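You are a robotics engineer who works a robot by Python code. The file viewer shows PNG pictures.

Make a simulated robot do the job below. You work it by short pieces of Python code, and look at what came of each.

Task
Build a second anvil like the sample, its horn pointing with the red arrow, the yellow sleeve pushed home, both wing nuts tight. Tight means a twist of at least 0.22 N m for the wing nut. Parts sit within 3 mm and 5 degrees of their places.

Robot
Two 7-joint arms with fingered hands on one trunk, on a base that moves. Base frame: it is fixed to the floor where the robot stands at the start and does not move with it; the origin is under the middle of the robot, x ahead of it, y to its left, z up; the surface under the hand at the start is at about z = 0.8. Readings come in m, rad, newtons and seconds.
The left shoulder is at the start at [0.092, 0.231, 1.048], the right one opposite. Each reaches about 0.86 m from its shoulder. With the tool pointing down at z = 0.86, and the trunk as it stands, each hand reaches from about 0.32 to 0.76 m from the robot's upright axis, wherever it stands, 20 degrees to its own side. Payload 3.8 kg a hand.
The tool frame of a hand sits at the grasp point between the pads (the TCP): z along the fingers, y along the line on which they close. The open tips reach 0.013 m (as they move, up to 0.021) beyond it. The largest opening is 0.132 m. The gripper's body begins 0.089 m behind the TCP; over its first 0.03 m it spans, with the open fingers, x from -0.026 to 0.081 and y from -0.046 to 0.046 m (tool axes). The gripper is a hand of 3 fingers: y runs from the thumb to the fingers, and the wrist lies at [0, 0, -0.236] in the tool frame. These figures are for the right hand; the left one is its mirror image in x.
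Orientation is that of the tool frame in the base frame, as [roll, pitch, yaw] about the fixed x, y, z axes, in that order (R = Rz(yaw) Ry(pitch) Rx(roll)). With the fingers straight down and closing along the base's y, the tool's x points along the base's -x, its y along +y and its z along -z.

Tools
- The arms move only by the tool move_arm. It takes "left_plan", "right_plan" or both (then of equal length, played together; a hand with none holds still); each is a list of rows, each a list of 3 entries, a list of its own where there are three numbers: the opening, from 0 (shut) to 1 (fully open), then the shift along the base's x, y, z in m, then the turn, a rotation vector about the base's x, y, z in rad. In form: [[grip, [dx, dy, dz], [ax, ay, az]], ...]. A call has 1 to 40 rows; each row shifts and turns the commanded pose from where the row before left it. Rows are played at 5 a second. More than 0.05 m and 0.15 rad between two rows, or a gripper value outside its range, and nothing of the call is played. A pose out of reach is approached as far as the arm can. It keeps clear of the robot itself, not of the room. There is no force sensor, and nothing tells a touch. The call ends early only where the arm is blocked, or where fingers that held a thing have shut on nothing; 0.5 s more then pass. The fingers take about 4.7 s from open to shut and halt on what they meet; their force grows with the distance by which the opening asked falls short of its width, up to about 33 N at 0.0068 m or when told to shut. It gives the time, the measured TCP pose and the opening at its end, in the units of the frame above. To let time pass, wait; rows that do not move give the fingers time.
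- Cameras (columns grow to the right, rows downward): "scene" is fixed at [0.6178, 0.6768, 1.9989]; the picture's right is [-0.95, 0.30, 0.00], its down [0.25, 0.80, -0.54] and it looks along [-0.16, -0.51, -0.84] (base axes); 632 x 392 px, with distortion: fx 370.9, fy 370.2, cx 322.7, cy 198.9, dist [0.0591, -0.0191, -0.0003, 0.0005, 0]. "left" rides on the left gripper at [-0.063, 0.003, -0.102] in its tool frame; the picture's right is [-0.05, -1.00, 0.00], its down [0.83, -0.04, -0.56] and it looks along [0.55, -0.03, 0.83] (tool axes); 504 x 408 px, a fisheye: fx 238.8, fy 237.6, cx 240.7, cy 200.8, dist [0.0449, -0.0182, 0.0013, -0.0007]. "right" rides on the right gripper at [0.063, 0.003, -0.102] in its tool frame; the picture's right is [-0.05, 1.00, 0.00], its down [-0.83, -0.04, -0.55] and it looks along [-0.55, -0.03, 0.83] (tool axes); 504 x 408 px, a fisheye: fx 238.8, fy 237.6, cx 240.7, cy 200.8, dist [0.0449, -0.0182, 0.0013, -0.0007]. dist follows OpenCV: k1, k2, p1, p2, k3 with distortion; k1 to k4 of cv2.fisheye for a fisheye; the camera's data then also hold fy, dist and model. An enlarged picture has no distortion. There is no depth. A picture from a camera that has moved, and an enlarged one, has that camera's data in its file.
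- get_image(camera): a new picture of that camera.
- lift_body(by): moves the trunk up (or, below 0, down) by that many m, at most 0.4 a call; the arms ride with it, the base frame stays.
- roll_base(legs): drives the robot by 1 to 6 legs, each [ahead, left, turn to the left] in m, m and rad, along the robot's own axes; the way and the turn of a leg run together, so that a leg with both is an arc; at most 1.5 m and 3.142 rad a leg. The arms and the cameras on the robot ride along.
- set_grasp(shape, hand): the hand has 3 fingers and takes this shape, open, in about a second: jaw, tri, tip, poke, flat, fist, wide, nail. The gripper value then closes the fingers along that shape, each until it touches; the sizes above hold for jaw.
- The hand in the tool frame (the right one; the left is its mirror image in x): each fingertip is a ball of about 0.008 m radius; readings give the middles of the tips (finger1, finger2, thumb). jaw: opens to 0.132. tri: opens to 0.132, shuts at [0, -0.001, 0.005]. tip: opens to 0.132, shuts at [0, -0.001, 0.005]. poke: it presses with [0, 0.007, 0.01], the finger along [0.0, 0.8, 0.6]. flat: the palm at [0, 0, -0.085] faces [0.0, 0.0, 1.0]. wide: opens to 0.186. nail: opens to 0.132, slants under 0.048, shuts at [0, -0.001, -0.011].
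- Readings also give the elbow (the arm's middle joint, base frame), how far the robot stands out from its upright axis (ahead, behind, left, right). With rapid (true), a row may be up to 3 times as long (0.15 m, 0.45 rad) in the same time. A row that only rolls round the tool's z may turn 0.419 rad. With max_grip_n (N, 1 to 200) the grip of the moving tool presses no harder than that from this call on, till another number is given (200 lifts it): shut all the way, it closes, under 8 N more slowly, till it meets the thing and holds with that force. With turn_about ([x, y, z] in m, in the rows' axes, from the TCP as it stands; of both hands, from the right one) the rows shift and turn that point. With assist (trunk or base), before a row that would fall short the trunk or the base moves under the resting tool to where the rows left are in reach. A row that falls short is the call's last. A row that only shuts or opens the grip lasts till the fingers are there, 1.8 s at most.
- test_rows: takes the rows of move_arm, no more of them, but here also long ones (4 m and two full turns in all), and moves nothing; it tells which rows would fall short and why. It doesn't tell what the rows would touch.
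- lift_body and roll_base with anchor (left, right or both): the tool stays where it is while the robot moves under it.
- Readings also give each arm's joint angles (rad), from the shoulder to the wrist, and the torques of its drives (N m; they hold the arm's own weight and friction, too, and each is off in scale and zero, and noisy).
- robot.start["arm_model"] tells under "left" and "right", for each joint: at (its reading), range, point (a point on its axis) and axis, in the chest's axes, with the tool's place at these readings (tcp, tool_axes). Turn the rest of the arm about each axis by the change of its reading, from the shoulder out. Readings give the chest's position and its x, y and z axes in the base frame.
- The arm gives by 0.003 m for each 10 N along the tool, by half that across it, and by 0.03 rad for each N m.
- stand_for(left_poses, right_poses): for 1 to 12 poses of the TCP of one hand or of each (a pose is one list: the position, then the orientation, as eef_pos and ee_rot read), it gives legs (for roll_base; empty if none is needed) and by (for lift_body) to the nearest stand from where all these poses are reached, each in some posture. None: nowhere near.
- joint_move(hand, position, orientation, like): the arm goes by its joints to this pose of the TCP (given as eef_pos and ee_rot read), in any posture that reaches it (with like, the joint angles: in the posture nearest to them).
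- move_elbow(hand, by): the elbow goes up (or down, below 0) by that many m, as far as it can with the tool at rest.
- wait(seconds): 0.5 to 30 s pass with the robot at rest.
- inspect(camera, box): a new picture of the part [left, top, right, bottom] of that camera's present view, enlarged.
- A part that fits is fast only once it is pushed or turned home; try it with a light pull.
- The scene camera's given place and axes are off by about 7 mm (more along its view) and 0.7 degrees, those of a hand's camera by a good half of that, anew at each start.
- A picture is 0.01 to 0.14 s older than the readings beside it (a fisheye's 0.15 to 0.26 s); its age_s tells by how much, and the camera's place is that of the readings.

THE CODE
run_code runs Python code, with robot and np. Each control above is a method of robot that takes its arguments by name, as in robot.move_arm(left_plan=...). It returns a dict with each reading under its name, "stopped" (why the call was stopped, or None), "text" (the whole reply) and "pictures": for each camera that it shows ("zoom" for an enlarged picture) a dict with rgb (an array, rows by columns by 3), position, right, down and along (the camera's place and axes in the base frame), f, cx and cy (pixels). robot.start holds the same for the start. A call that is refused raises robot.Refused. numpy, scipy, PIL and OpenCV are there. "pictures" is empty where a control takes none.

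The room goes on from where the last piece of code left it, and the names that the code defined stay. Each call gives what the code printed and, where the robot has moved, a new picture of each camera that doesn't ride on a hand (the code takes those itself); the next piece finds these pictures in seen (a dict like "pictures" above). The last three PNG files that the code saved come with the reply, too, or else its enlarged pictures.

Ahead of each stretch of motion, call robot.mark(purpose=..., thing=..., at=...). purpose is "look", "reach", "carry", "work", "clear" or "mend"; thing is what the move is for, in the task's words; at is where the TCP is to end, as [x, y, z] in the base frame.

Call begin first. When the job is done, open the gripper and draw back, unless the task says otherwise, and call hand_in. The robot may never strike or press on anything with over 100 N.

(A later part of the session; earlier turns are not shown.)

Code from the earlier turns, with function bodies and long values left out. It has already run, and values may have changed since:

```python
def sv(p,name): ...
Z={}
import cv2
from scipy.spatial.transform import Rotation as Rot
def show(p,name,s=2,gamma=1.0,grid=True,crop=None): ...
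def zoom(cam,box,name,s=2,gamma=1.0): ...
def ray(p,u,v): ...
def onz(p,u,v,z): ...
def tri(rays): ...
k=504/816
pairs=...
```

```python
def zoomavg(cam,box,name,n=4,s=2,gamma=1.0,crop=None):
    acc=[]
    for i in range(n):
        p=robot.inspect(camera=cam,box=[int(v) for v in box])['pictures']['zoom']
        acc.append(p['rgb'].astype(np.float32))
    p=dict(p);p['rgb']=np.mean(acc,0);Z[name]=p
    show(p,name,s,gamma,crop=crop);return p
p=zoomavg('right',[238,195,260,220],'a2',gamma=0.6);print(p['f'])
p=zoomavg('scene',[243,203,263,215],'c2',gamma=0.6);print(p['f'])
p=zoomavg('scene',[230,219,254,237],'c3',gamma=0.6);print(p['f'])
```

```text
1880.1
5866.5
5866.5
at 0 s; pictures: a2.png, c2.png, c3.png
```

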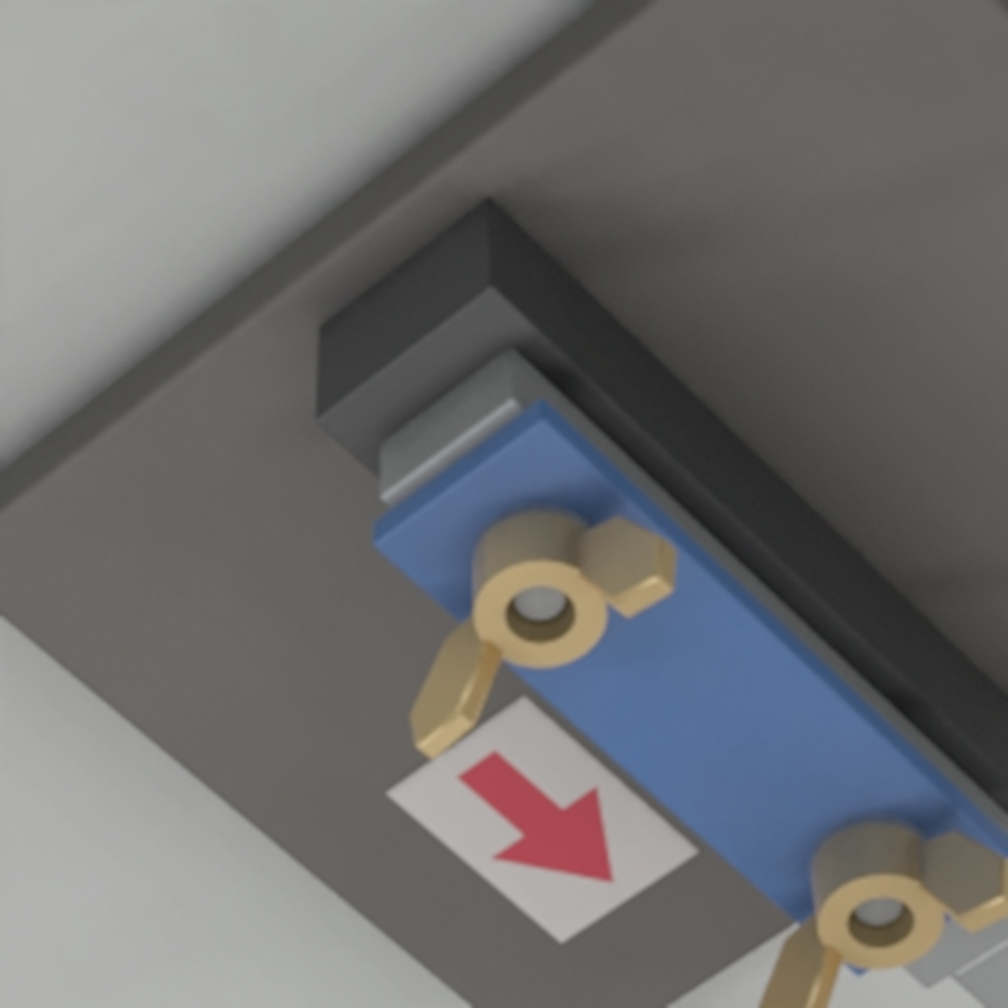

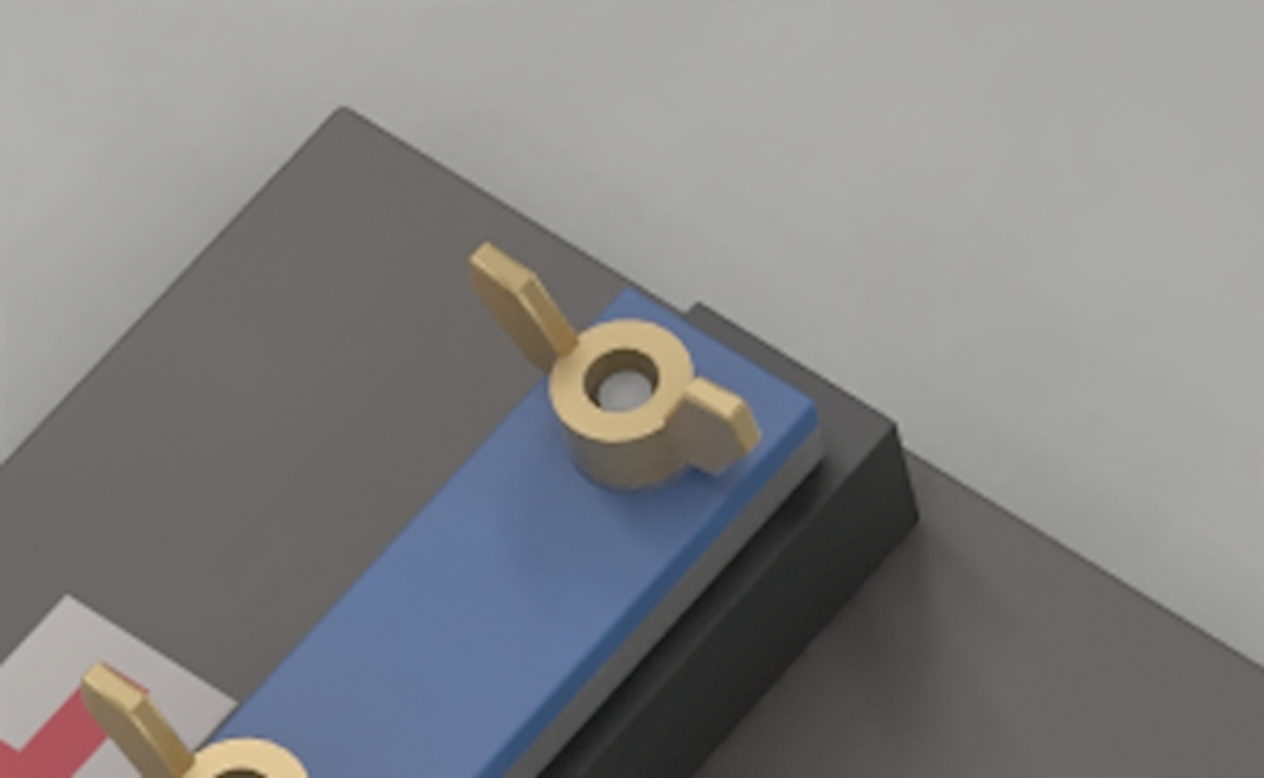

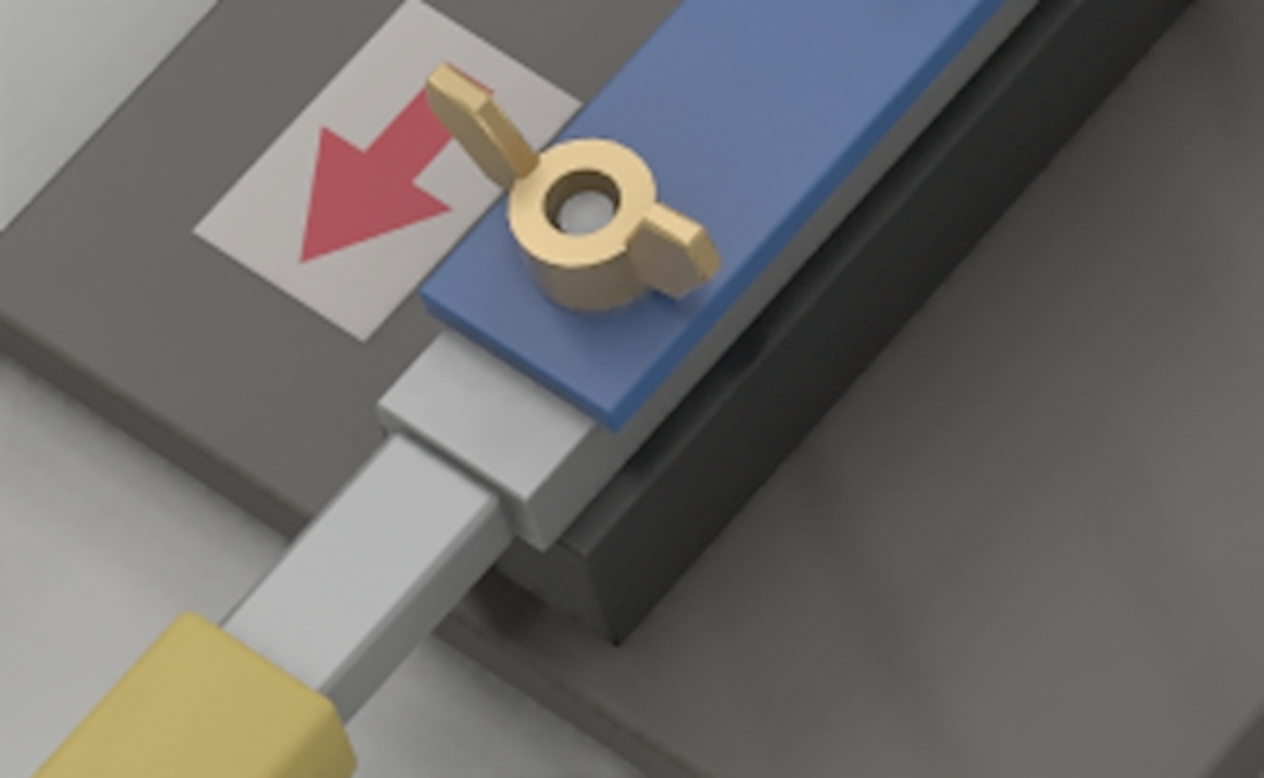

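```python
def T2(n1,a,n2,b): return tri([ray(Z[n1],a[0]/2,a[1]/2),ray(Z[n2],b[0]/2,b[1]/2)])
for n,(a,b) in {'blk bot':((918,520),(489,199)),'blk top':((895,426),(491,287)),'blk top2':((698,302),(317,416)),'bar bot':((825,461),(514,348)),'blue top':((812,402),(544,417)),'blue top2':((629,289),(375,545)),'nut':((621,380),(540,613)),
  'wingtip L':((478,250),(426,751))}.items():
    print(n,*T2('c2',a,'a2',b))
for n,(a,b) in {'blk top f':((583,556),(459,281)),'bar sh top':((527,499),(455,352)),'bar sh top2':((379,403),(331,443)),'blue f':((612,413),(425,328)),'sl1':((190,613),(474,571)),'sl2':((333,706),(590,497)),'nut':((582,202),(282,376))}.items():
    print(n,*T2('c3',a,'b',b))
print('sleeve end',onz(Z['b'],785/2,853/2,0.842),onz(Z['b'],905/2,785/2,0.842))
def P(n,u,v,z): return onz(Z[n],u/2,v/2,z)
zt=0.803
print('block',[P('t4',*q,zt+0.022) for q in [(229,447),(923,176),(982,347),(284,622),(407,473),(806,317)]])
print('block bot',[P('t4',*q,zt) for q in [(991,383),(302,658)]])
print('bar',[P('t5',*q,zt+0.012) for q in [(172,621),(620,333),(670,411),(217,706),(264,616),(537,441),(1035,88),(1070,140)]])
print('blue',[P('t1',*q,zt+0.012) for q in [(344,356),(770,101),(832,210),(400,468),(440,369),(735,193)]])
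print('sleeve',[P('t2',*q,zt+0.016) for q in [(351,398),(768,184),(820,285),(402,503)]])
print('nuts',[P('t3',*q,zt+0.012) for q in [(249,109),(575,410)]],[P('t3',*q,zt+0.022) for q in [(180,18),(298,180),(592,290),(540,510)]])
print('tray',[P('tray',*q,zt) for q in [(256,346),(786,64),(982,412),(424,738)]])
sc=robot.start['pictures']['scene']
print('table',[onz(sc,u/2,v/2,0.798) for u,v in [(507,277),(722,606),(447,775),(283,362)]])
```

```text
blk bot [ 0.6238 -0.0579  0.8047] [0.0004916460338028962, 0.0004916460338029386]
blk top [ 0.6236 -0.0581  0.8262] [0.00026694522069399594, 0.0002669452206940217]
blk top2 [ 0.6419 -0.0812  0.8265] [0.0004498992508971319, 0.0004498992508970011]
bar bot [ 0.6324 -0.0555  0.8269] [0.00022649219879149982, 0.00022649219879154379]
blue top [ 0.6318 -0.0525  0.8442] [0.0005479889480124725, 0.0005479889480124526]
blue top2 [ 0.649  -0.0739  0.8448] [4.1839519800075e-06, 4.1839519803030616e-06]
nut [ 0.6518 -0.054   0.857 ] [0.0003142638409838771, 0.000314263840983838]
wingtip L [ 0.6636 -0.0686  0.8683] [0.00021096696586531404, 0.0002109669658652437]
blk top f [0.7133 0.016  0.8298] [0.0010540063269510493, 0.0010540063269509235]
bar sh top [0.7168 0.0137 0.8408] [0.001411257866947395, 0.001411257866947581]
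bar sh top2 [ 0.7305 -0.0026  0.8424] [0.0009102816791554657, 0.0009102816791554291]
blue f [0.7059 0.0088 0.8472] [0.0005583448491205066, 0.0005583448491206805]
sl1 [0.7548 0.018  0.8438] [0.0010163046646568905, 0.0010163046646568536]
sl2 [0.7418 0.0336 0.8433] [0.0009136248687943345, 0.0009136248687945926]
nut [ 0.7032 -0.0116  0.8586] [0.0006584006528870752, 0.0006584006528873675]
sleeve end [0.8166 0.0685 0.842 ] [0.8027 0.0848 0.842 ]
block [array([0.7215, 0.3277, 0.825 ]), array([0.6058, 0.319 , 0.825 ]), array([0.6039, 0.3482, 0.825 ]), array([0.7189, 0.3566, 0.825 ]), array([0.6956, 0.34  , 0.825 ]), array([0.6294, 0.3352, 0.825 ])]
block bot [array([0.6037, 0.348 , 0.803 ]), array([0.7192, 0.3569, 0.803 ])]
bar [array([0.8097, 0.3102, 0.815 ]), array([0.7049, 0.2781, 0.815 ]), array([0.6981, 0.2982, 0.815 ]), array([0.8035, 0.3306, 0.815 ]), array([0.7907, 0.3151, 0.815 ]), array([0.7272, 0.2959, 0.815 ]), array([0.6036, 0.2516, 0.815 ]), array([0.5991, 0.2656, 0.815 ])]
blue [array([0.8534, 0.2404, 0.815 ]), array([0.761 , 0.2136, 0.815 ]), array([0.753 , 0.2402, 0.815 ]), array([0.8459, 0.2663, 0.815 ]), array([0.8352, 0.2488, 0.815 ]), array([0.7714, 0.2307, 0.815 ])]
sleeve [array([0.7028, 0.2132, 0.819 ]), array([0.6269, 0.1974, 0.819 ]), array([0.6227, 0.2176, 0.819 ]), array([0.6984, 0.2336, 0.819 ])]
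nuts [array([0.8339, 0.3001, 0.815 ]), array([0.7859, 0.371 , 0.815 ])] [array([0.8417, 0.283 , 0.825 ]), array([0.8255, 0.3186, 0.825 ]), array([0.7777, 0.3539, 0.825 ]), array([0.7935, 0.3885, 0.825 ])]
tray [array([0.8806, 0.2216, 0.803 ]), array([0.6076, 0.1582, 0.803 ]), array([0.5621, 0.3537, 0.803 ]), array([0.8336, 0.4159, 0.803 ])]
table [array([ 0.579 , -0.4362,  0.798 ]), array([0.39  , 0.3649, 0.798 ]), array([0.8516, 0.4726, 0.798 ]), array([ 1.0406, -0.3466,  0.798 ])]
at 0 s; pictures: none, as the robot has not moved
```

```python
p=zoom('scene',[125,170,185,235],'sign',gamma=0.7)
p=zoom('right',[335,150,435,270],'rtray',gamma=0.7)
p=zoom('scene',[330,170,470,310],'legs',gamma=0.6)
def rc(u,v): return ((1008-u)/2,(816-v)*504/816)
for n,q,z in [('foot top',(638,765),0.81)]:
    print(onz(Z['rcard'],*rc(*q),z))
print('table far corner',onz(Z['rbase'],158/2,667*k,0.798),onz(Z['rbase'],1008/2,545*k,0.798))
L=Z['left']
print('feet',onz(L,260,127,0.03),onz(L,298,130,0.03))
print('table corner',onz(L,335/2,193/2,0.798),tri([ray(L,335/2,193/2),ray(sc,361,303)]))
```

```text
[ 0.98  -0.197  0.81 ]
table far corner [ 1.0383 -0.3383  0.798 ] [ 0.9787 -0.0783  0.798 ]
feet [0.1007 0.1103 0.03  ] [ 0.1007 -0.0914  0.03  ]
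table corner [0.3712 0.3579 0.798 ] (array([0.3781, 0.3613, 0.7834]), [0.009040458953277748, 0.009040458953277658])
at 0 s; pictures: sign.png, rtray.png, legs.png
```

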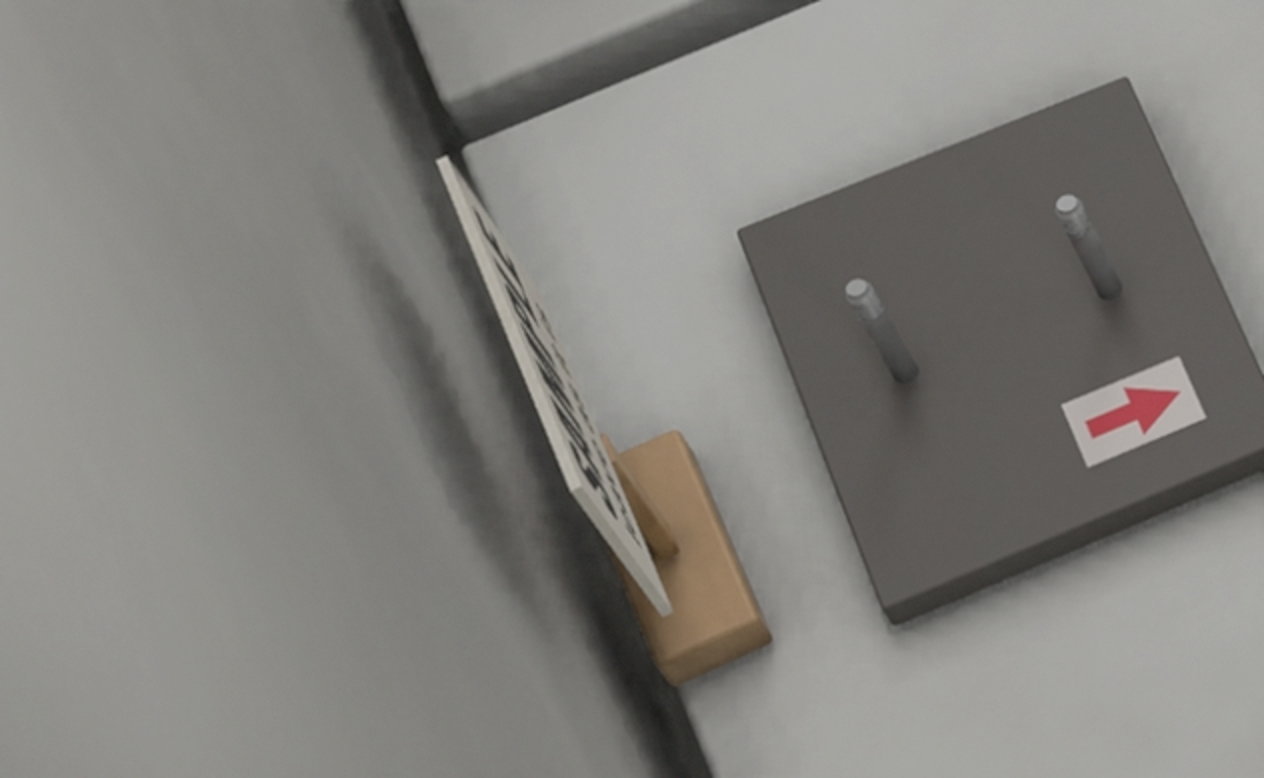

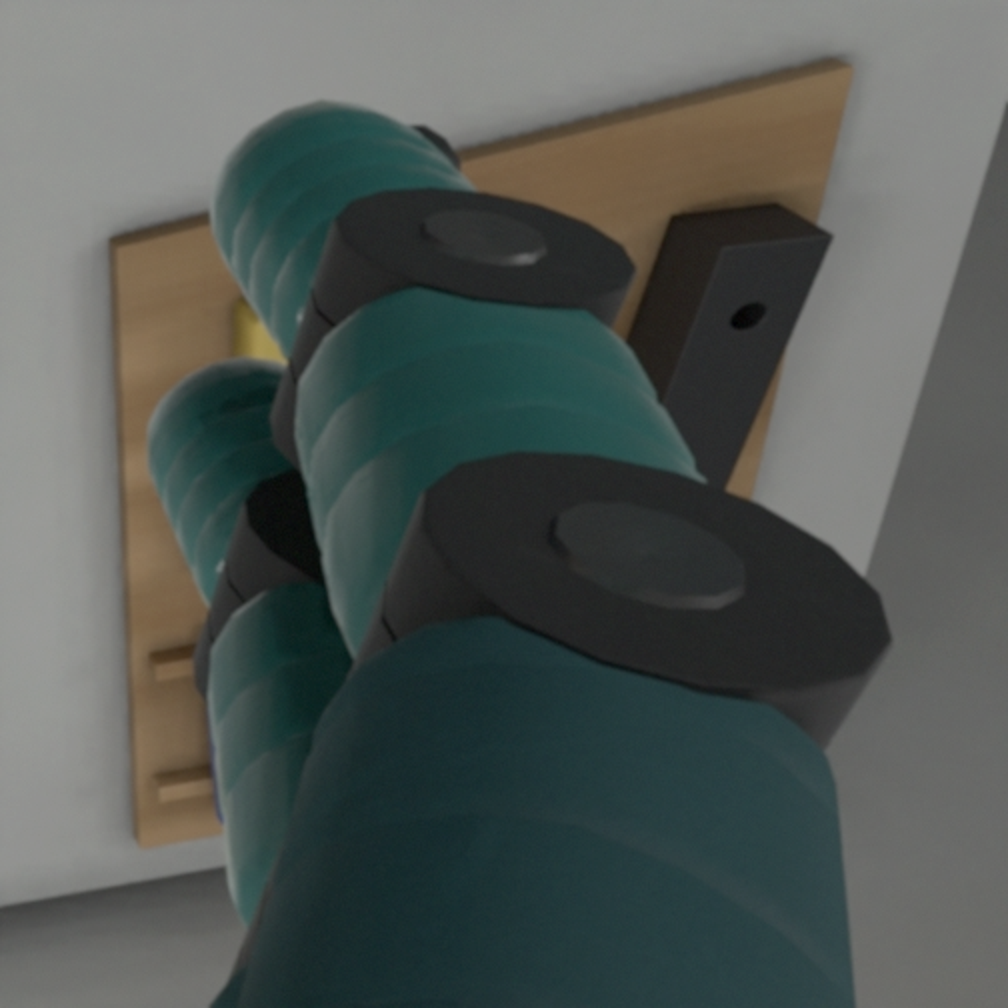

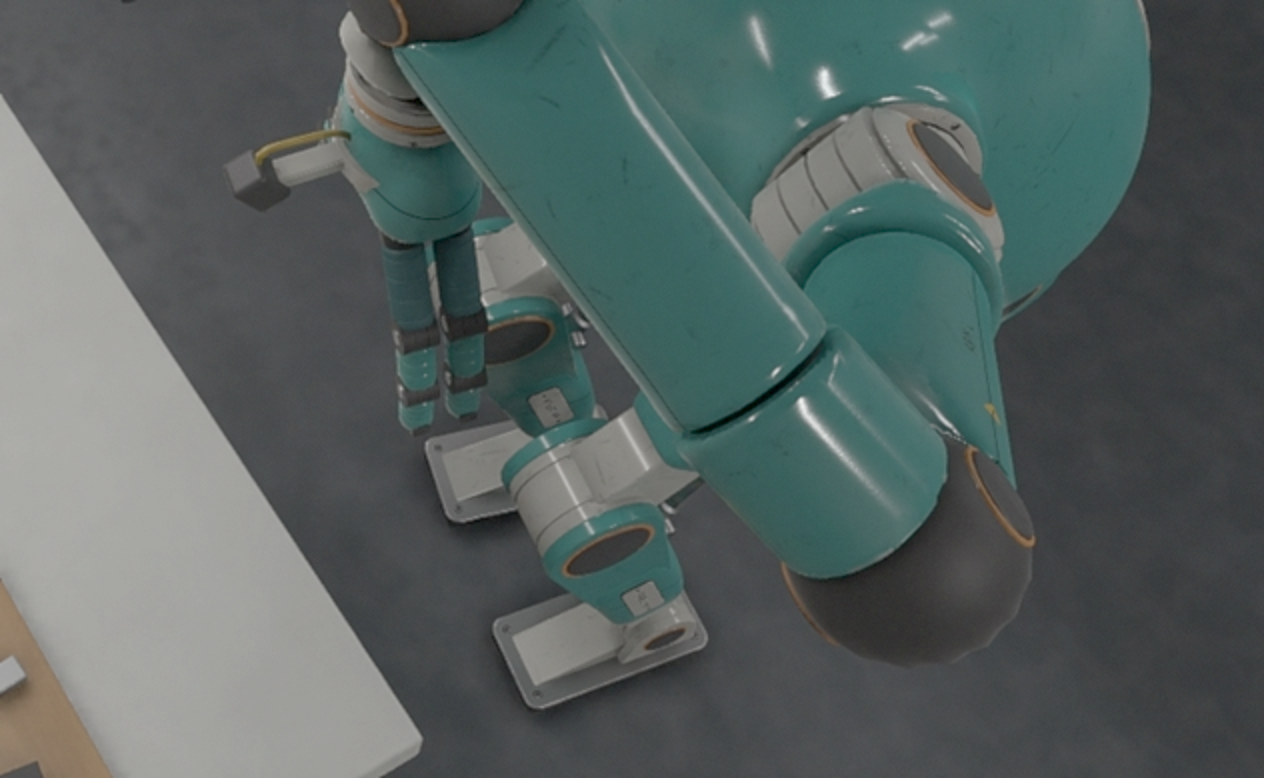

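```python
print('sign',tri([ray(Z['sign'],447/2,158/2),ray(Z['rcard'],*rc(835,210))]),tri([ray(Z['sign'],581/2,485/2),ray(Z['rcard'],*rc(150,290))]))
TH=np.radians(13.1);U=np.array([np.cos(TH),np.sin(TH),0]);V=np.array([-np.sin(TH),np.cos(TH),0])
def Rz(a): return Rot.from_rotvec([0,0,a]).as_matrix()
RD=np.diag([-1.,1,-1])
def Rtool(yaw_deg): return Rz(np.radians(yaw_deg))@RD
def eul(R): return Rot.from_matrix(R).as_euler('xyz')
def mat(e): return Rot.from_euler('xyz',e).as_matrix()
poses={'block':([0.6625,0.338,0.82],4),'bar':([0.745,0.301,0.815],17),'blue':([0.803,0.24,0.82],16),'sleeve':([0.655,0.214,0.815],12),'nut1':([0.834,0.30,0.82],-65),'nut2':([0.786,0.371,0.82],65),
'far':([0.911,-0.2,0.9],12),'near':([0.846,-0.214,0.82],12),'sl':([0.66,-0.252,0.84],12),'nut1up':([0.834,0.30,0.92],-65)}
print(robot.stand_for(right_poses=[list(p)+list(eul(Rtool(y))) for p,y in poses.values()]))
AM=robot.start['arm_model']
def fk(q,hand='right'):
    m=AM[hand];R=np.eye(3);t=np.zeros(3);pts=[];axs=[]
    for i in range(7):
        p=np.array(m['point'][i]);a=np.array(m['axis'][i]);a=a/np.linalg.norm(a)
        pts.append(R@p+t);axs.append(R@a)
        Ri=Rot.from_rotvec(a*(q[i]-m['at'][i])).as_matrix()
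        t=R@(p-Ri@p)+t;R=R@Ri
    return R@np.array(m['tcp'])+t,R@np.array(m['tool_axes']).T,np.array(pts),np.array(axs)
S=robot.start
Rc0=np.array(S['chest axes']).T;pc0=np.array(S['chest position'])
t,R,pts,axs=fk(S['right_joint angles'])
print(Rc0@t+pc0,Rc0@R,(Rc0@pts.T).T+pc0)
print(np.linalg.norm(pts[3]-pts[1]),np.linalg.norm(pts[5]-pts[3]))
```

```text
sign (array([ 0.999 , -0.2203,  0.9372]), [0.0005528420467470101, 0.0005528420467469633]) (array([ 0.968 , -0.0935,  0.9388]), [0.0012119142347994081, 0.0012119142347992008])
{'stopped': None, 'text': 'legs: [[0.225, 0.075, 0.0], [0.0, 0.0, 1.047]]\nby: 0.0', 'legs': [[0.225, 0.075, 0.0], [0.0, 0.0, 1.047]], 'by': 0.0, 'pictures': {}}
[ 0.4352 -0.0645  1.1238] [[-1.      0.003   0.0018]
 [ 0.0031  1.      0.0002]
 [-0.0018  0.0002 -1.    ]] [[ 0.0678 -0.1737  1.018 ]
 [ 0.0953 -0.2315  1.0438]
 [ 0.1718 -0.2648  1.0928]
 [ 0.3542 -0.3157  1.219 ]
 [ 0.3957 -0.2434  1.2738]
 [ 0.4347 -0.0646  1.3601]
 [ 0.4349 -0.0646  1.3051]]
0.3237599892874291 0.29905937488747186
at 0 s; pictures: scene
```

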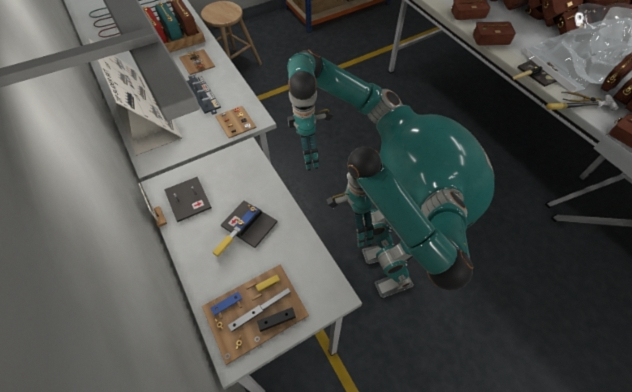

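```python
zoom('right',[175,255,215,300],'studs0')
zoom('right',[95,175,140,220],'thumb0');zoom('right',[345,150,400,220],'fing0')
th=np.radians(43);tgt=0.20*U+0.04*V
M=np.array([[np.sin(th),-(1-np.cos(th))],[1-np.cos(th),np.sin(th)]])/th
al=np.linalg.solve(M,tgt[:2]);print(al,tgt)
at=Rz(th)@np.array(S['right_eef_pos'])+tgt
robot.mark(purpose='reach',thing='black block',at=[float(v) for v in at])
r=robot.roll_base(legs=[[float(al[0]),float(al[1]),float(th)]]);print(r['text']);last=r
r=robot.get_image(camera='right');print(r.keys());Z['r1']=r['pictures']['right'];show(Z['r1'],'r1')
```

```text
[0.2086 0.0106] [0.1857 0.0843 0.    ]
clock: 2.5
left_eef_pos: [0.3063, 0.5067, 1.1342]
left_ee_rot: [-3.141, 0.0, -2.387]
left_width: 0.132
left_shape: jaw
left_fingertips: [[-0.0118, 0.0739, 0.0048], [0.0126, 0.0738, 0.0049], [0.0005, -0.0755, 0.0038]]
left_joint angles: [2.85, 1.438, -1.45, 1.81, -0.82, 2.011, -0.435]
left_joint torques: [8.66, -3.45, 4.59, -3.13, -0.18, -0.02, -0.01]
left_elbow: [0.054, 0.5862, 1.2261]
right_eef_pos: [0.5462, 0.3357, 1.1227]
right_ee_rot: [-3.142, 0.002, -2.387]
right_width: 0.1319
right_shape: jaw
right_fingertips: [[0.0116, 0.0741, 0.0048], [-0.0119, 0.0741, 0.0049], [0.0, -0.0752, 0.0042]]
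right_joint angles: [2.601, 0.913, -1.15, 1.506, 2.129, -2.011, -0.213]
right_joint torques: [13.44, 3.86, 6.27, -1.73, -0.04, 0.17, 0.02]
right_elbow: [0.6597, 0.0957, 1.2181]
trunk travel left (down, up): [-0.328, 0.153]
robot x, y, heading: [0.1854, 0.0853, 0.756]
stands out: [0.478, 0.283, 0.519, 0.387]
chest position: [0.2217, 0.1188, 1.0285]
chest axes: [[0.6261, 0.5894, -0.5105], [-0.6854, 0.7282, 0.0002], [0.3718, 0.3498, 0.8599]]
dict_keys(['stopped', 'text', 'taken', 'pictures'])
at 2 s; pictures: scene, thumb0.png, fing0.png, r1.png
```

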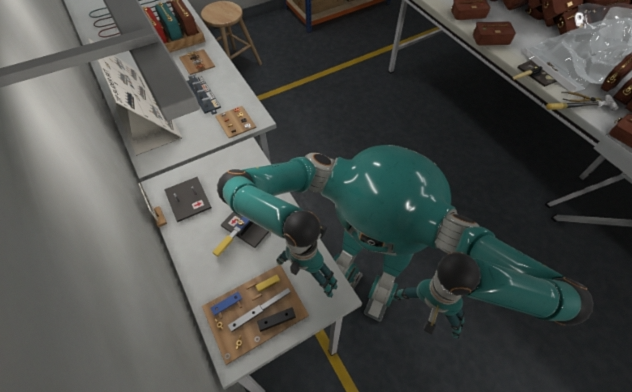

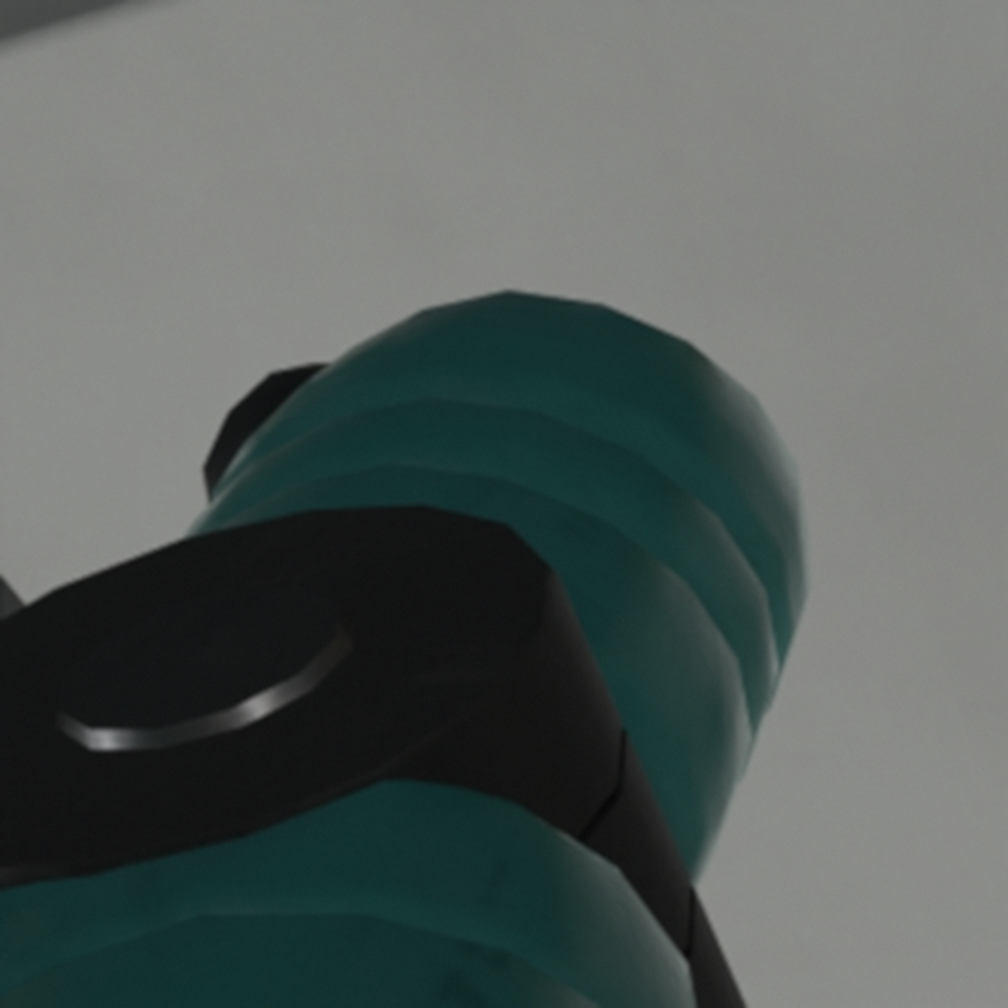

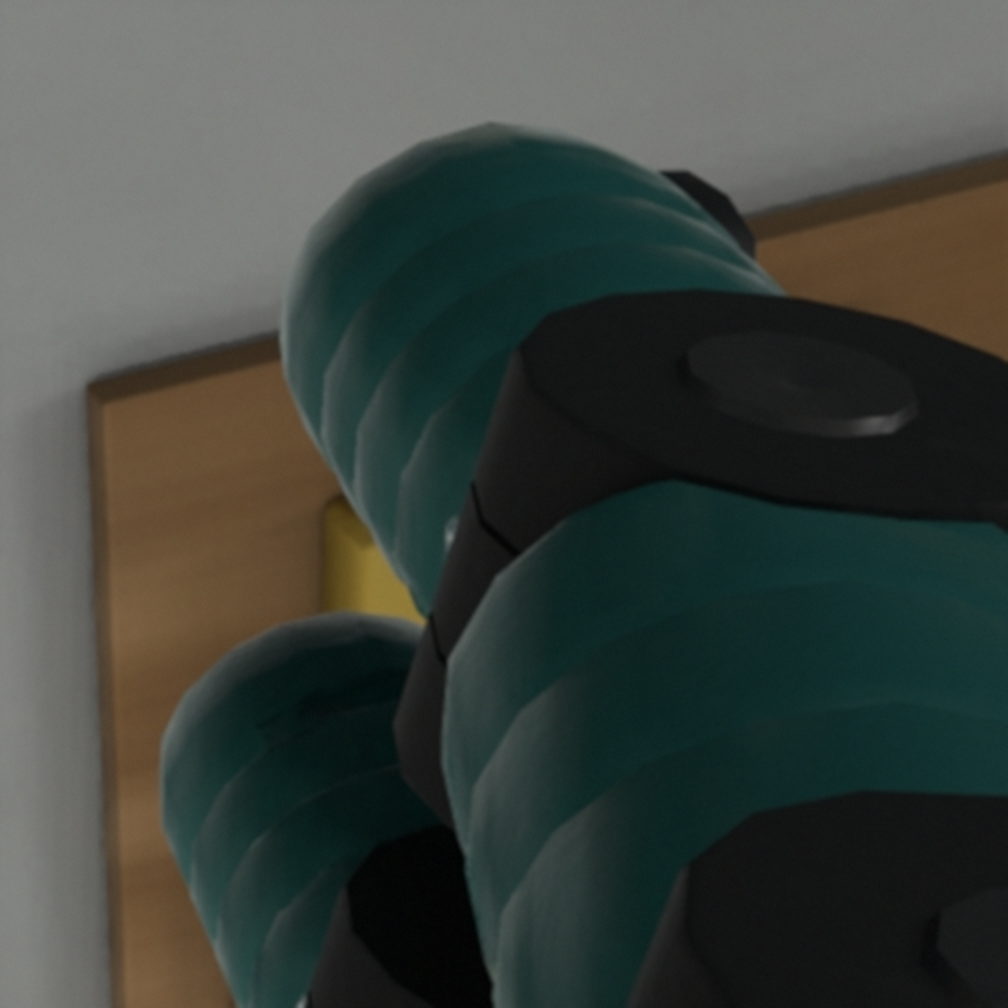

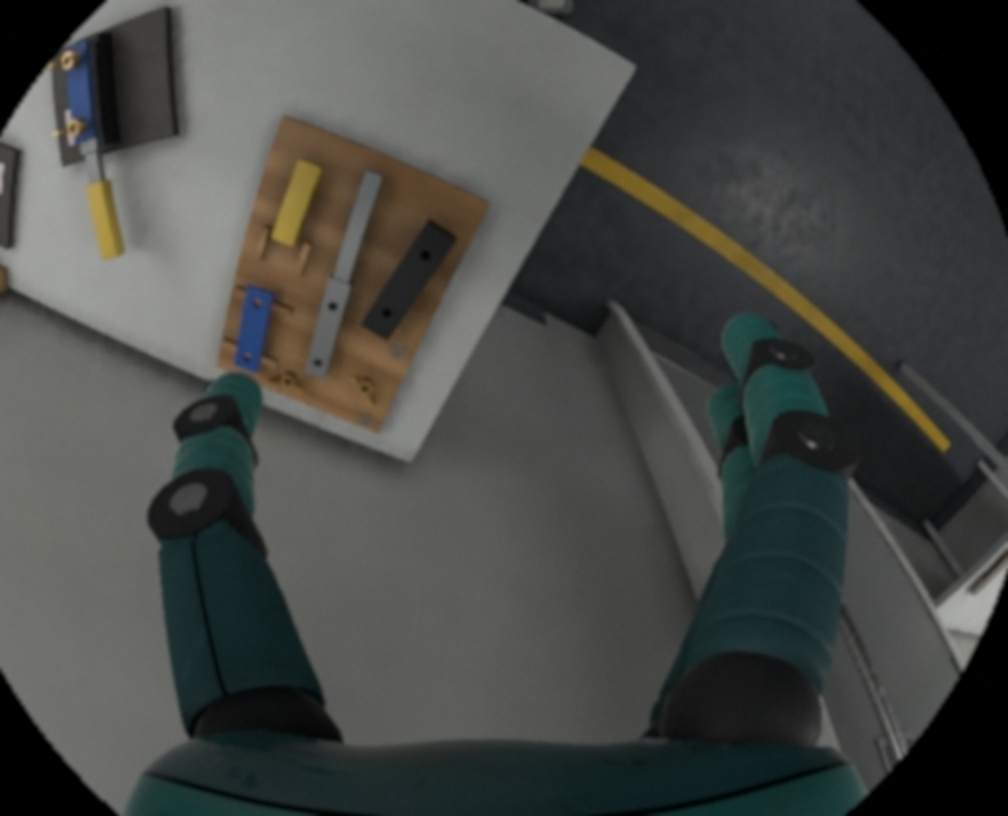

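```python
print(r['taken'])
zoom('right',[20,10,75,90],'s1',gamma=0.6)
zoom('right',[125,75,195,145],'sl1',gamma=0.7)
zoom('right',[172,105,237,172],'bk1',gamma=0.6)
for n in ['s1','sl1','bk1']: print({k:v for k,v in Z[n].items() if k!='rgb'})
```

```text
{'position': array([0.4996, 0.2951, 1.2257]), 'right': array([-0.6458,  0.7635,  0.0005]), 'down': array([0.6351, 0.5366, 0.5557]), 'along': array([ 0.424 ,  0.3591, -0.8314]), 'f': 325.4, 'cx': 697.6, 'cy': 697.6, 'age_s': 0.209}
{'position': array([0.4996, 0.2951, 1.2257]), 'right': array([-0.6458,  0.7635,  0.0005]), 'down': array([0.6351, 0.5366, 0.5557]), 'along': array([ 0.424 ,  0.3591, -0.8314]), 'f': 1304.2, 'cx': 754.4, 'cy': 818.8, 'age_s': 0.209}
{'position': array([0.4996, 0.2951, 1.2257]), 'right': array([-0.6458,  0.7635,  0.0005]), 'down': array([0.6351, 0.5366, 0.5557]), 'along': array([ 0.424 ,  0.3591, -0.8314]), 'f': 1609.3, 'cx': 513.6, 'cy': 699.4, 'age_s': 0.209}
at 2 s; pictures: s1.png, sl1.png, bk1.png
```

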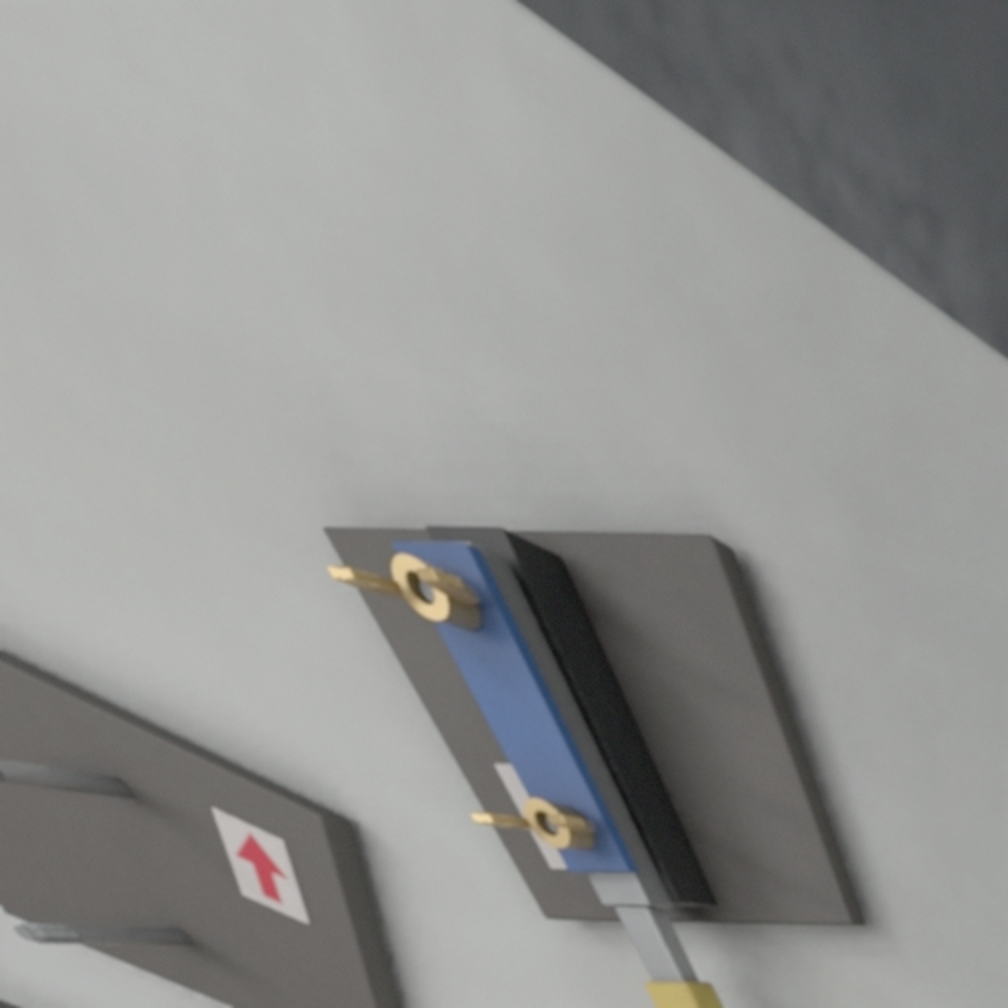

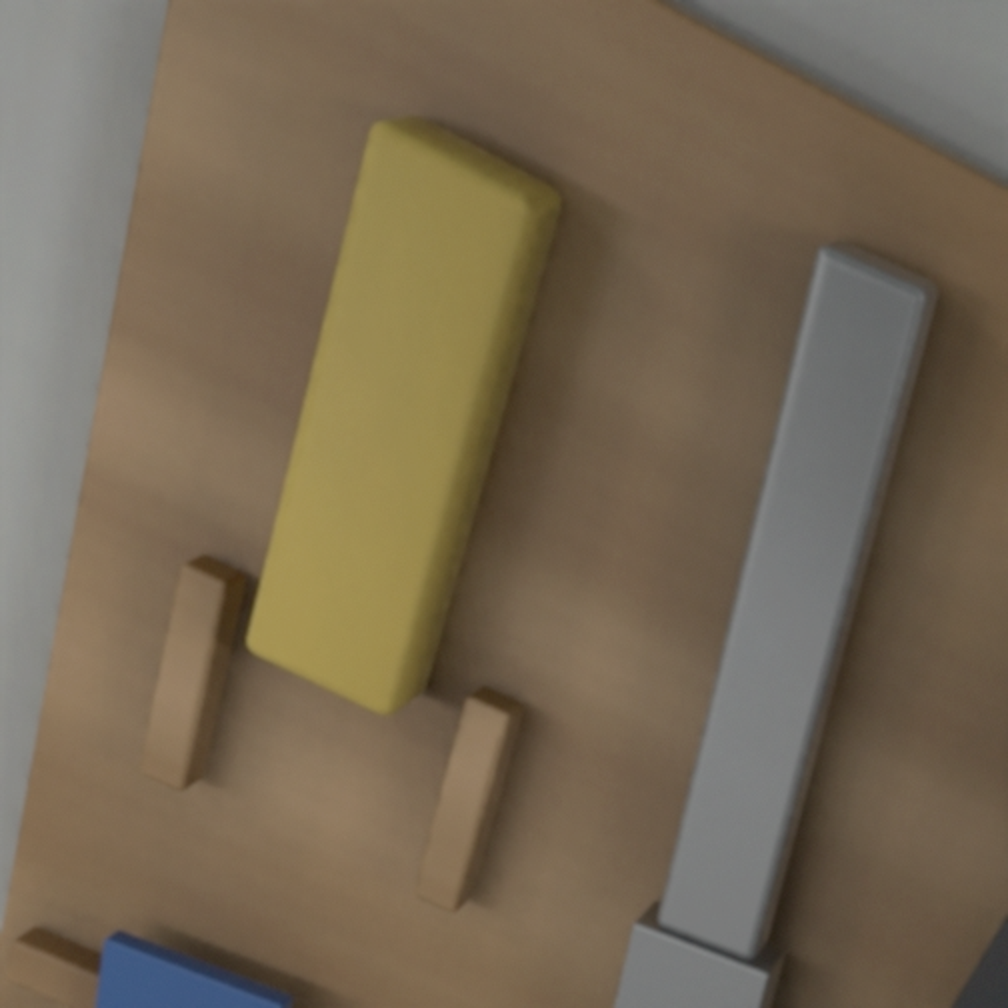

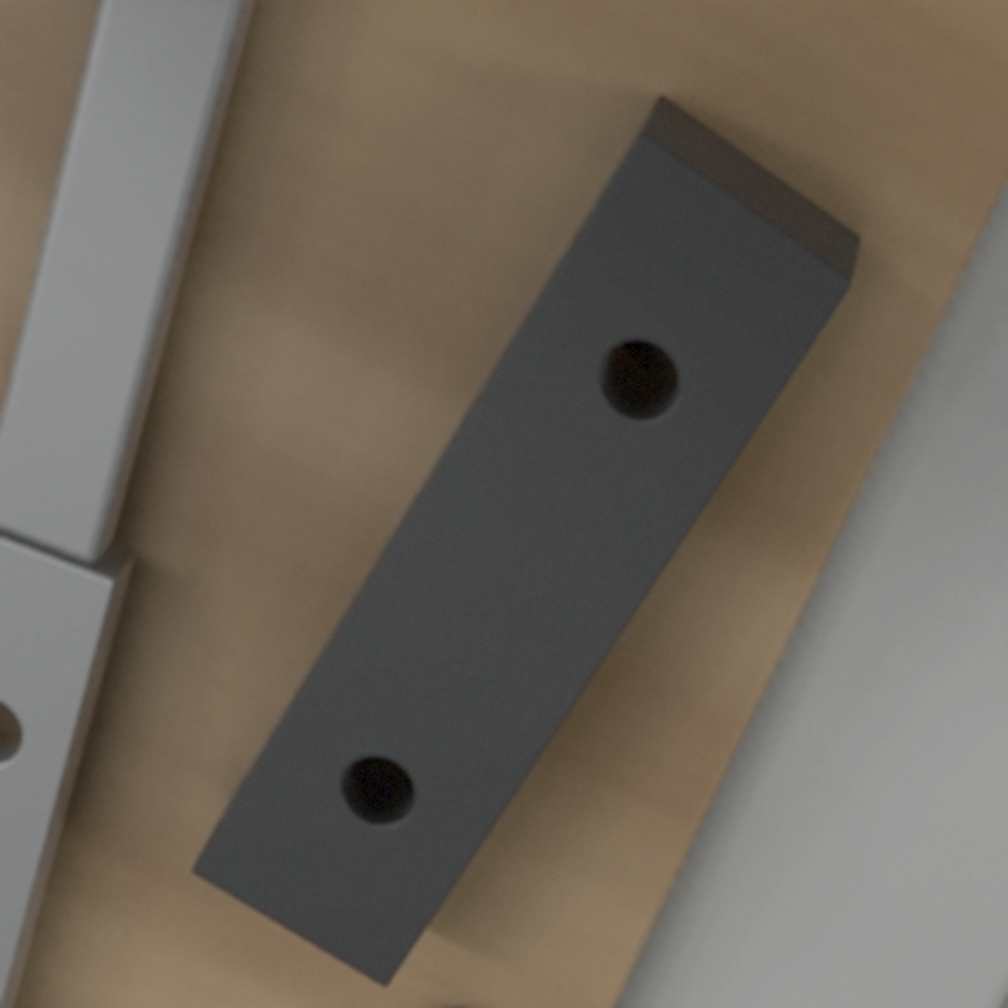

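```python
from scipy.optimize import least_squares
from scipy import ndimage as ndi
for n in ['tray','sample','base','c','t1','t2','t3','t4','t5','b1','c2','c3','sign']: Z[n]['cam']='scene';Z[n]['stop']=None
for n in ['rsample','rbase','rcard','a','b','a2','rtray','studs0','thumb0','fing0']: Z[n]['cam']='right';Z[n]['stop']=0
for n in ['s1','sl1','bk1']: Z[n]['cam']='right';Z[n]['stop']=1
STOP=1
CAL={'scene':np.zeros(6),'right':np.zeros(6)};SN={}
def camRt(p,cal=None,sn=None):
    cal=CAL if cal is None else cal; sn=SN if sn is None else sn
    if '_R' not in p:
        R=np.array([p['right'],p['down'],p['along']]).T;u_,_,vt=np.linalg.svd(R);p['_R']=u_@vt
    R=p['_R'];o=np.array(p['position'],float);c=cal[p['cam']]
    o=o+R@c[:3];R=R@Rot.from_rotvec(c[3:]).as_matrix()
    if p['stop'] in sn:
        s=sn[p['stop']];o=o+s[:3];R=Rot.from_rotvec(s[3:]).as_matrix()@R
    return R,o
def proj(p,X,Ro=None):
    R,o=camRt(p) if Ro is None else Ro
    Y=(np.asarray(X,float)-o)@R
    if p.get('model')=='fisheye':
        rr=np.hypot(Y[...,0],Y[...,1]);t=np.arctan2(rr,Y[...,2]);d=p['dist']
        td=t*(1+d[0]*t**2+d[1]*t**4+d[2]*t**6+d[3]*t**8)/np.maximum(rr,1e-12)
        return np.stack([p['f']*td*Y[...,0]+p['cx'],p['fy']*td*Y[...,1]+p['cy']],-1)
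    x=Y[...,0]/Y[...,2];y=Y[...,1]/Y[...,2]
    if 'dist' in p:
        r2=x*x+y*y;g=1+p['dist'][0]*r2+p['dist'][1]*r2*r2;x=x*g;y=y*g
    return np.stack([p['f']*x+p['cx'],p.get('fy',p['f'])*y+p['cy']],-1)
def cray(p,u,v):
    R,o=camRt(p);d=R@np.array([(u-p['cx'])/p['f'],(v-p['cy'])/p['f'],1]);return o,d/np.linalg.norm(d)
def conz(p,u,v,z):
    o,d=cray(p,u,v);return o+d*(z-o[2])/d[2]
def full(name,cam='right',save=True):
    p=robot.get_image(camera=cam)['pictures'][cam];p['cam']=cam;p['stop']=STOP if cam=='right' else None;Z[name]=p
    if save: show(p,name,gamma=0.75)
    return p
def look(name,pts,m=0.01,cam='right',gamma=0.65,save=True,n=2):
    f=full('_f',cam,False);pts=np.atleast_2d(pts)
    Q=np.concatenate([pts+np.array([m*np.cos(a),m*np.sin(a),0]) for a in np.arange(8)*np.pi/4])
    uv=proj(f,Q);H,W=f['rgb'].shape[:2]
    box=[int(max(0,uv[:,0].min())),int(max(0,uv[:,1].min())),int(min(W,uv[:,0].max()+1)),int(min(H,uv[:,1].max()+1))]
    acc=[]
    for i in range(n):
        p=robot.inspect(camera=cam,box=box)['pictures']['zoom'];acc.append(p['rgb'].astype(np.float32))
    p=dict(p);p['rgb']=np.mean(acc,0);p['cam']=cam;p['stop']=STOP if cam=='right' else None;Z[name]=p
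    if save: show(p,name,2,gamma)
    return p
def samp(p,uv):
    if '_g' not in p: p['_g']=ndi.gaussian_filter((np.asarray(p['rgb'],np.float32)/255)**0.7,(0.6,0.6,0))
    return np.stack([ndi.map_coordinates(p['_g'][...,c],[uv[...,1],uv[...,0]],order=1,mode='nearest') for c in range(3)],-1)
def circ(p,c,r,span=0.4,B=np.eye(3),arc=None,it=3,pol=0):
    c=np.array(c,float)
    ang=np.linspace(0,2*np.pi,90,endpoint=False) if arc is None else np.radians(np.linspace(*arc,60))
    for k_ in range(it):
        sp=span if k_==0 else max(0.12,span/(k_+1))
        rs=np.linspace(r*(1-sp),r*(1+sp),81)
        D=np.cos(ang)[:,None]*B[:,0]+np.sin(ang)[:,None]*B[:,1]
        I=samp(p,proj(p,c+D[:,None,:]*rs[None,:,None]))
        G=ndi.gaussian_filter1d(I,0.04*r/(rs[1]-rs[0]),axis=1,order=1,mode='nearest')
        g=np.linalg.norm(G,axis=2) if pol==0 else pol*G.sum(2)
        j=g.argmax(1);q=np.stack([np.cos(ang),np.sin(ang)],1)*rs[j][:,None]
        s=least_squares(lambda x:(np.linalg.norm(q-x[:2],axis=1)-x[2])*1e3,[0,0,np.median(rs[j])],loss='cauchy',f_scale=0.1,x_scale=1e-3)
        c=c+s.x[0]*B[:,0]+s.x[1]*B[:,1];r=s.x[2]
    return proj(p,c),c,r,float(np.median(np.abs(s.fun)))
OBS={};PT={}
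def addc(pn,name,r,uv=None,z=None,w=1.0,**kw):
    p=Z[pn]
    c=PT[name] if uv is None else conz(p,uv[0]/2,uv[1]/2,PT[name][2] if z is None else z)
    q,c,rr,e=circ(p,c,r,**kw)
    PT.setdefault(name,c);OBS[(pn,name)]=(q,w)
    print(pn,name,np.round(q*2,1),c,'r %.2f e %.3f'%(rr*1e3,e))
look('bar1',[[0.79,0.315,0.815],[0.727,0.296,0.815]],0.02)
look('blue1',[[0.835,0.249,0.815],[0.771,0.231,0.815],[0.834,0.30,0.815]],0.015)
look('nut1v',[[0.786,0.371,0.815],[0.73,0.38,0.803],[0.825,0.395,0.803]],0.015)
addc('t4','bkF',0.005,(407,473),0.825);addc('t4','bkN',0.005,(806,317),0.825)
addc('bk1','bkF',0.005,(378,790));addc('bk1','bkN',0.005,(640,379));addc('rtray','bkN',0.005,(748,316))
addc('t5','barF',0.005,(264,616),0.815);addc('t5','barN',0.005,(537,441),0.815)
addc('t1','blF',0.005,(440,369),0.815);addc('t1','blN',0.005,(735,193),0.815)
addc('t3','n1',0.0045,(249,109),0.815);addc('t3','n2',0.0045,(575,410),0.815)
addc('t3','w1',0.0085,(874,353),0.804,span=0.2);addc('t3','w2',0.0085,(383,626),0.804,span=0.2)
```

```text
t4 bkF [406.5 472.7] [0.6956 0.34   0.825 ] r 4.95 e 0.034
t4 bkN [805.5 316.4] [0.6295 0.3351 0.825 ] r 4.94 e 0.032
bk1 bkF [377.  789.7] [0.6854 0.3393 0.825 ] r 4.77 e 0.032
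bk1 bkN [638.4 379.4] [0.6193 0.3336 0.825 ] r 4.82 e 0.031
rtray bkN [747.3 315.4] [0.6238 0.3411 0.825 ] r 4.57 e 0.075
t5 barF [263.7 615.8] [0.7907 0.315  0.815 ] r 4.91 e 0.034
t5 barN [536.6 440.5] [0.7273 0.2958 0.815 ] r 4.94 e 0.020
t1 blF [438.8 369.1] [0.8354 0.2488 0.815 ] r 4.90 e 0.034
t1 blN [734.3 192.7] [0.7716 0.2306 0.815 ] r 4.94 e 0.051
t3 n1 [248.6 109.3] [0.834  0.3001 0.815 ] r 4.21 e 0.015
t3 n2 [574.1 409.6] [0.786  0.3709 0.815 ] r 4.20 e 0.015
t3 w1 [872.9 351.8] [0.7333 0.3744 0.804 ] r 8.05 e 0.022
t3 w2 [382.2 625.8] [0.8273 0.3943 0.804 ] r 8.04 e 0.022
at 2 s; pictures: bar1.png, blue1.png, nut1v.png
```

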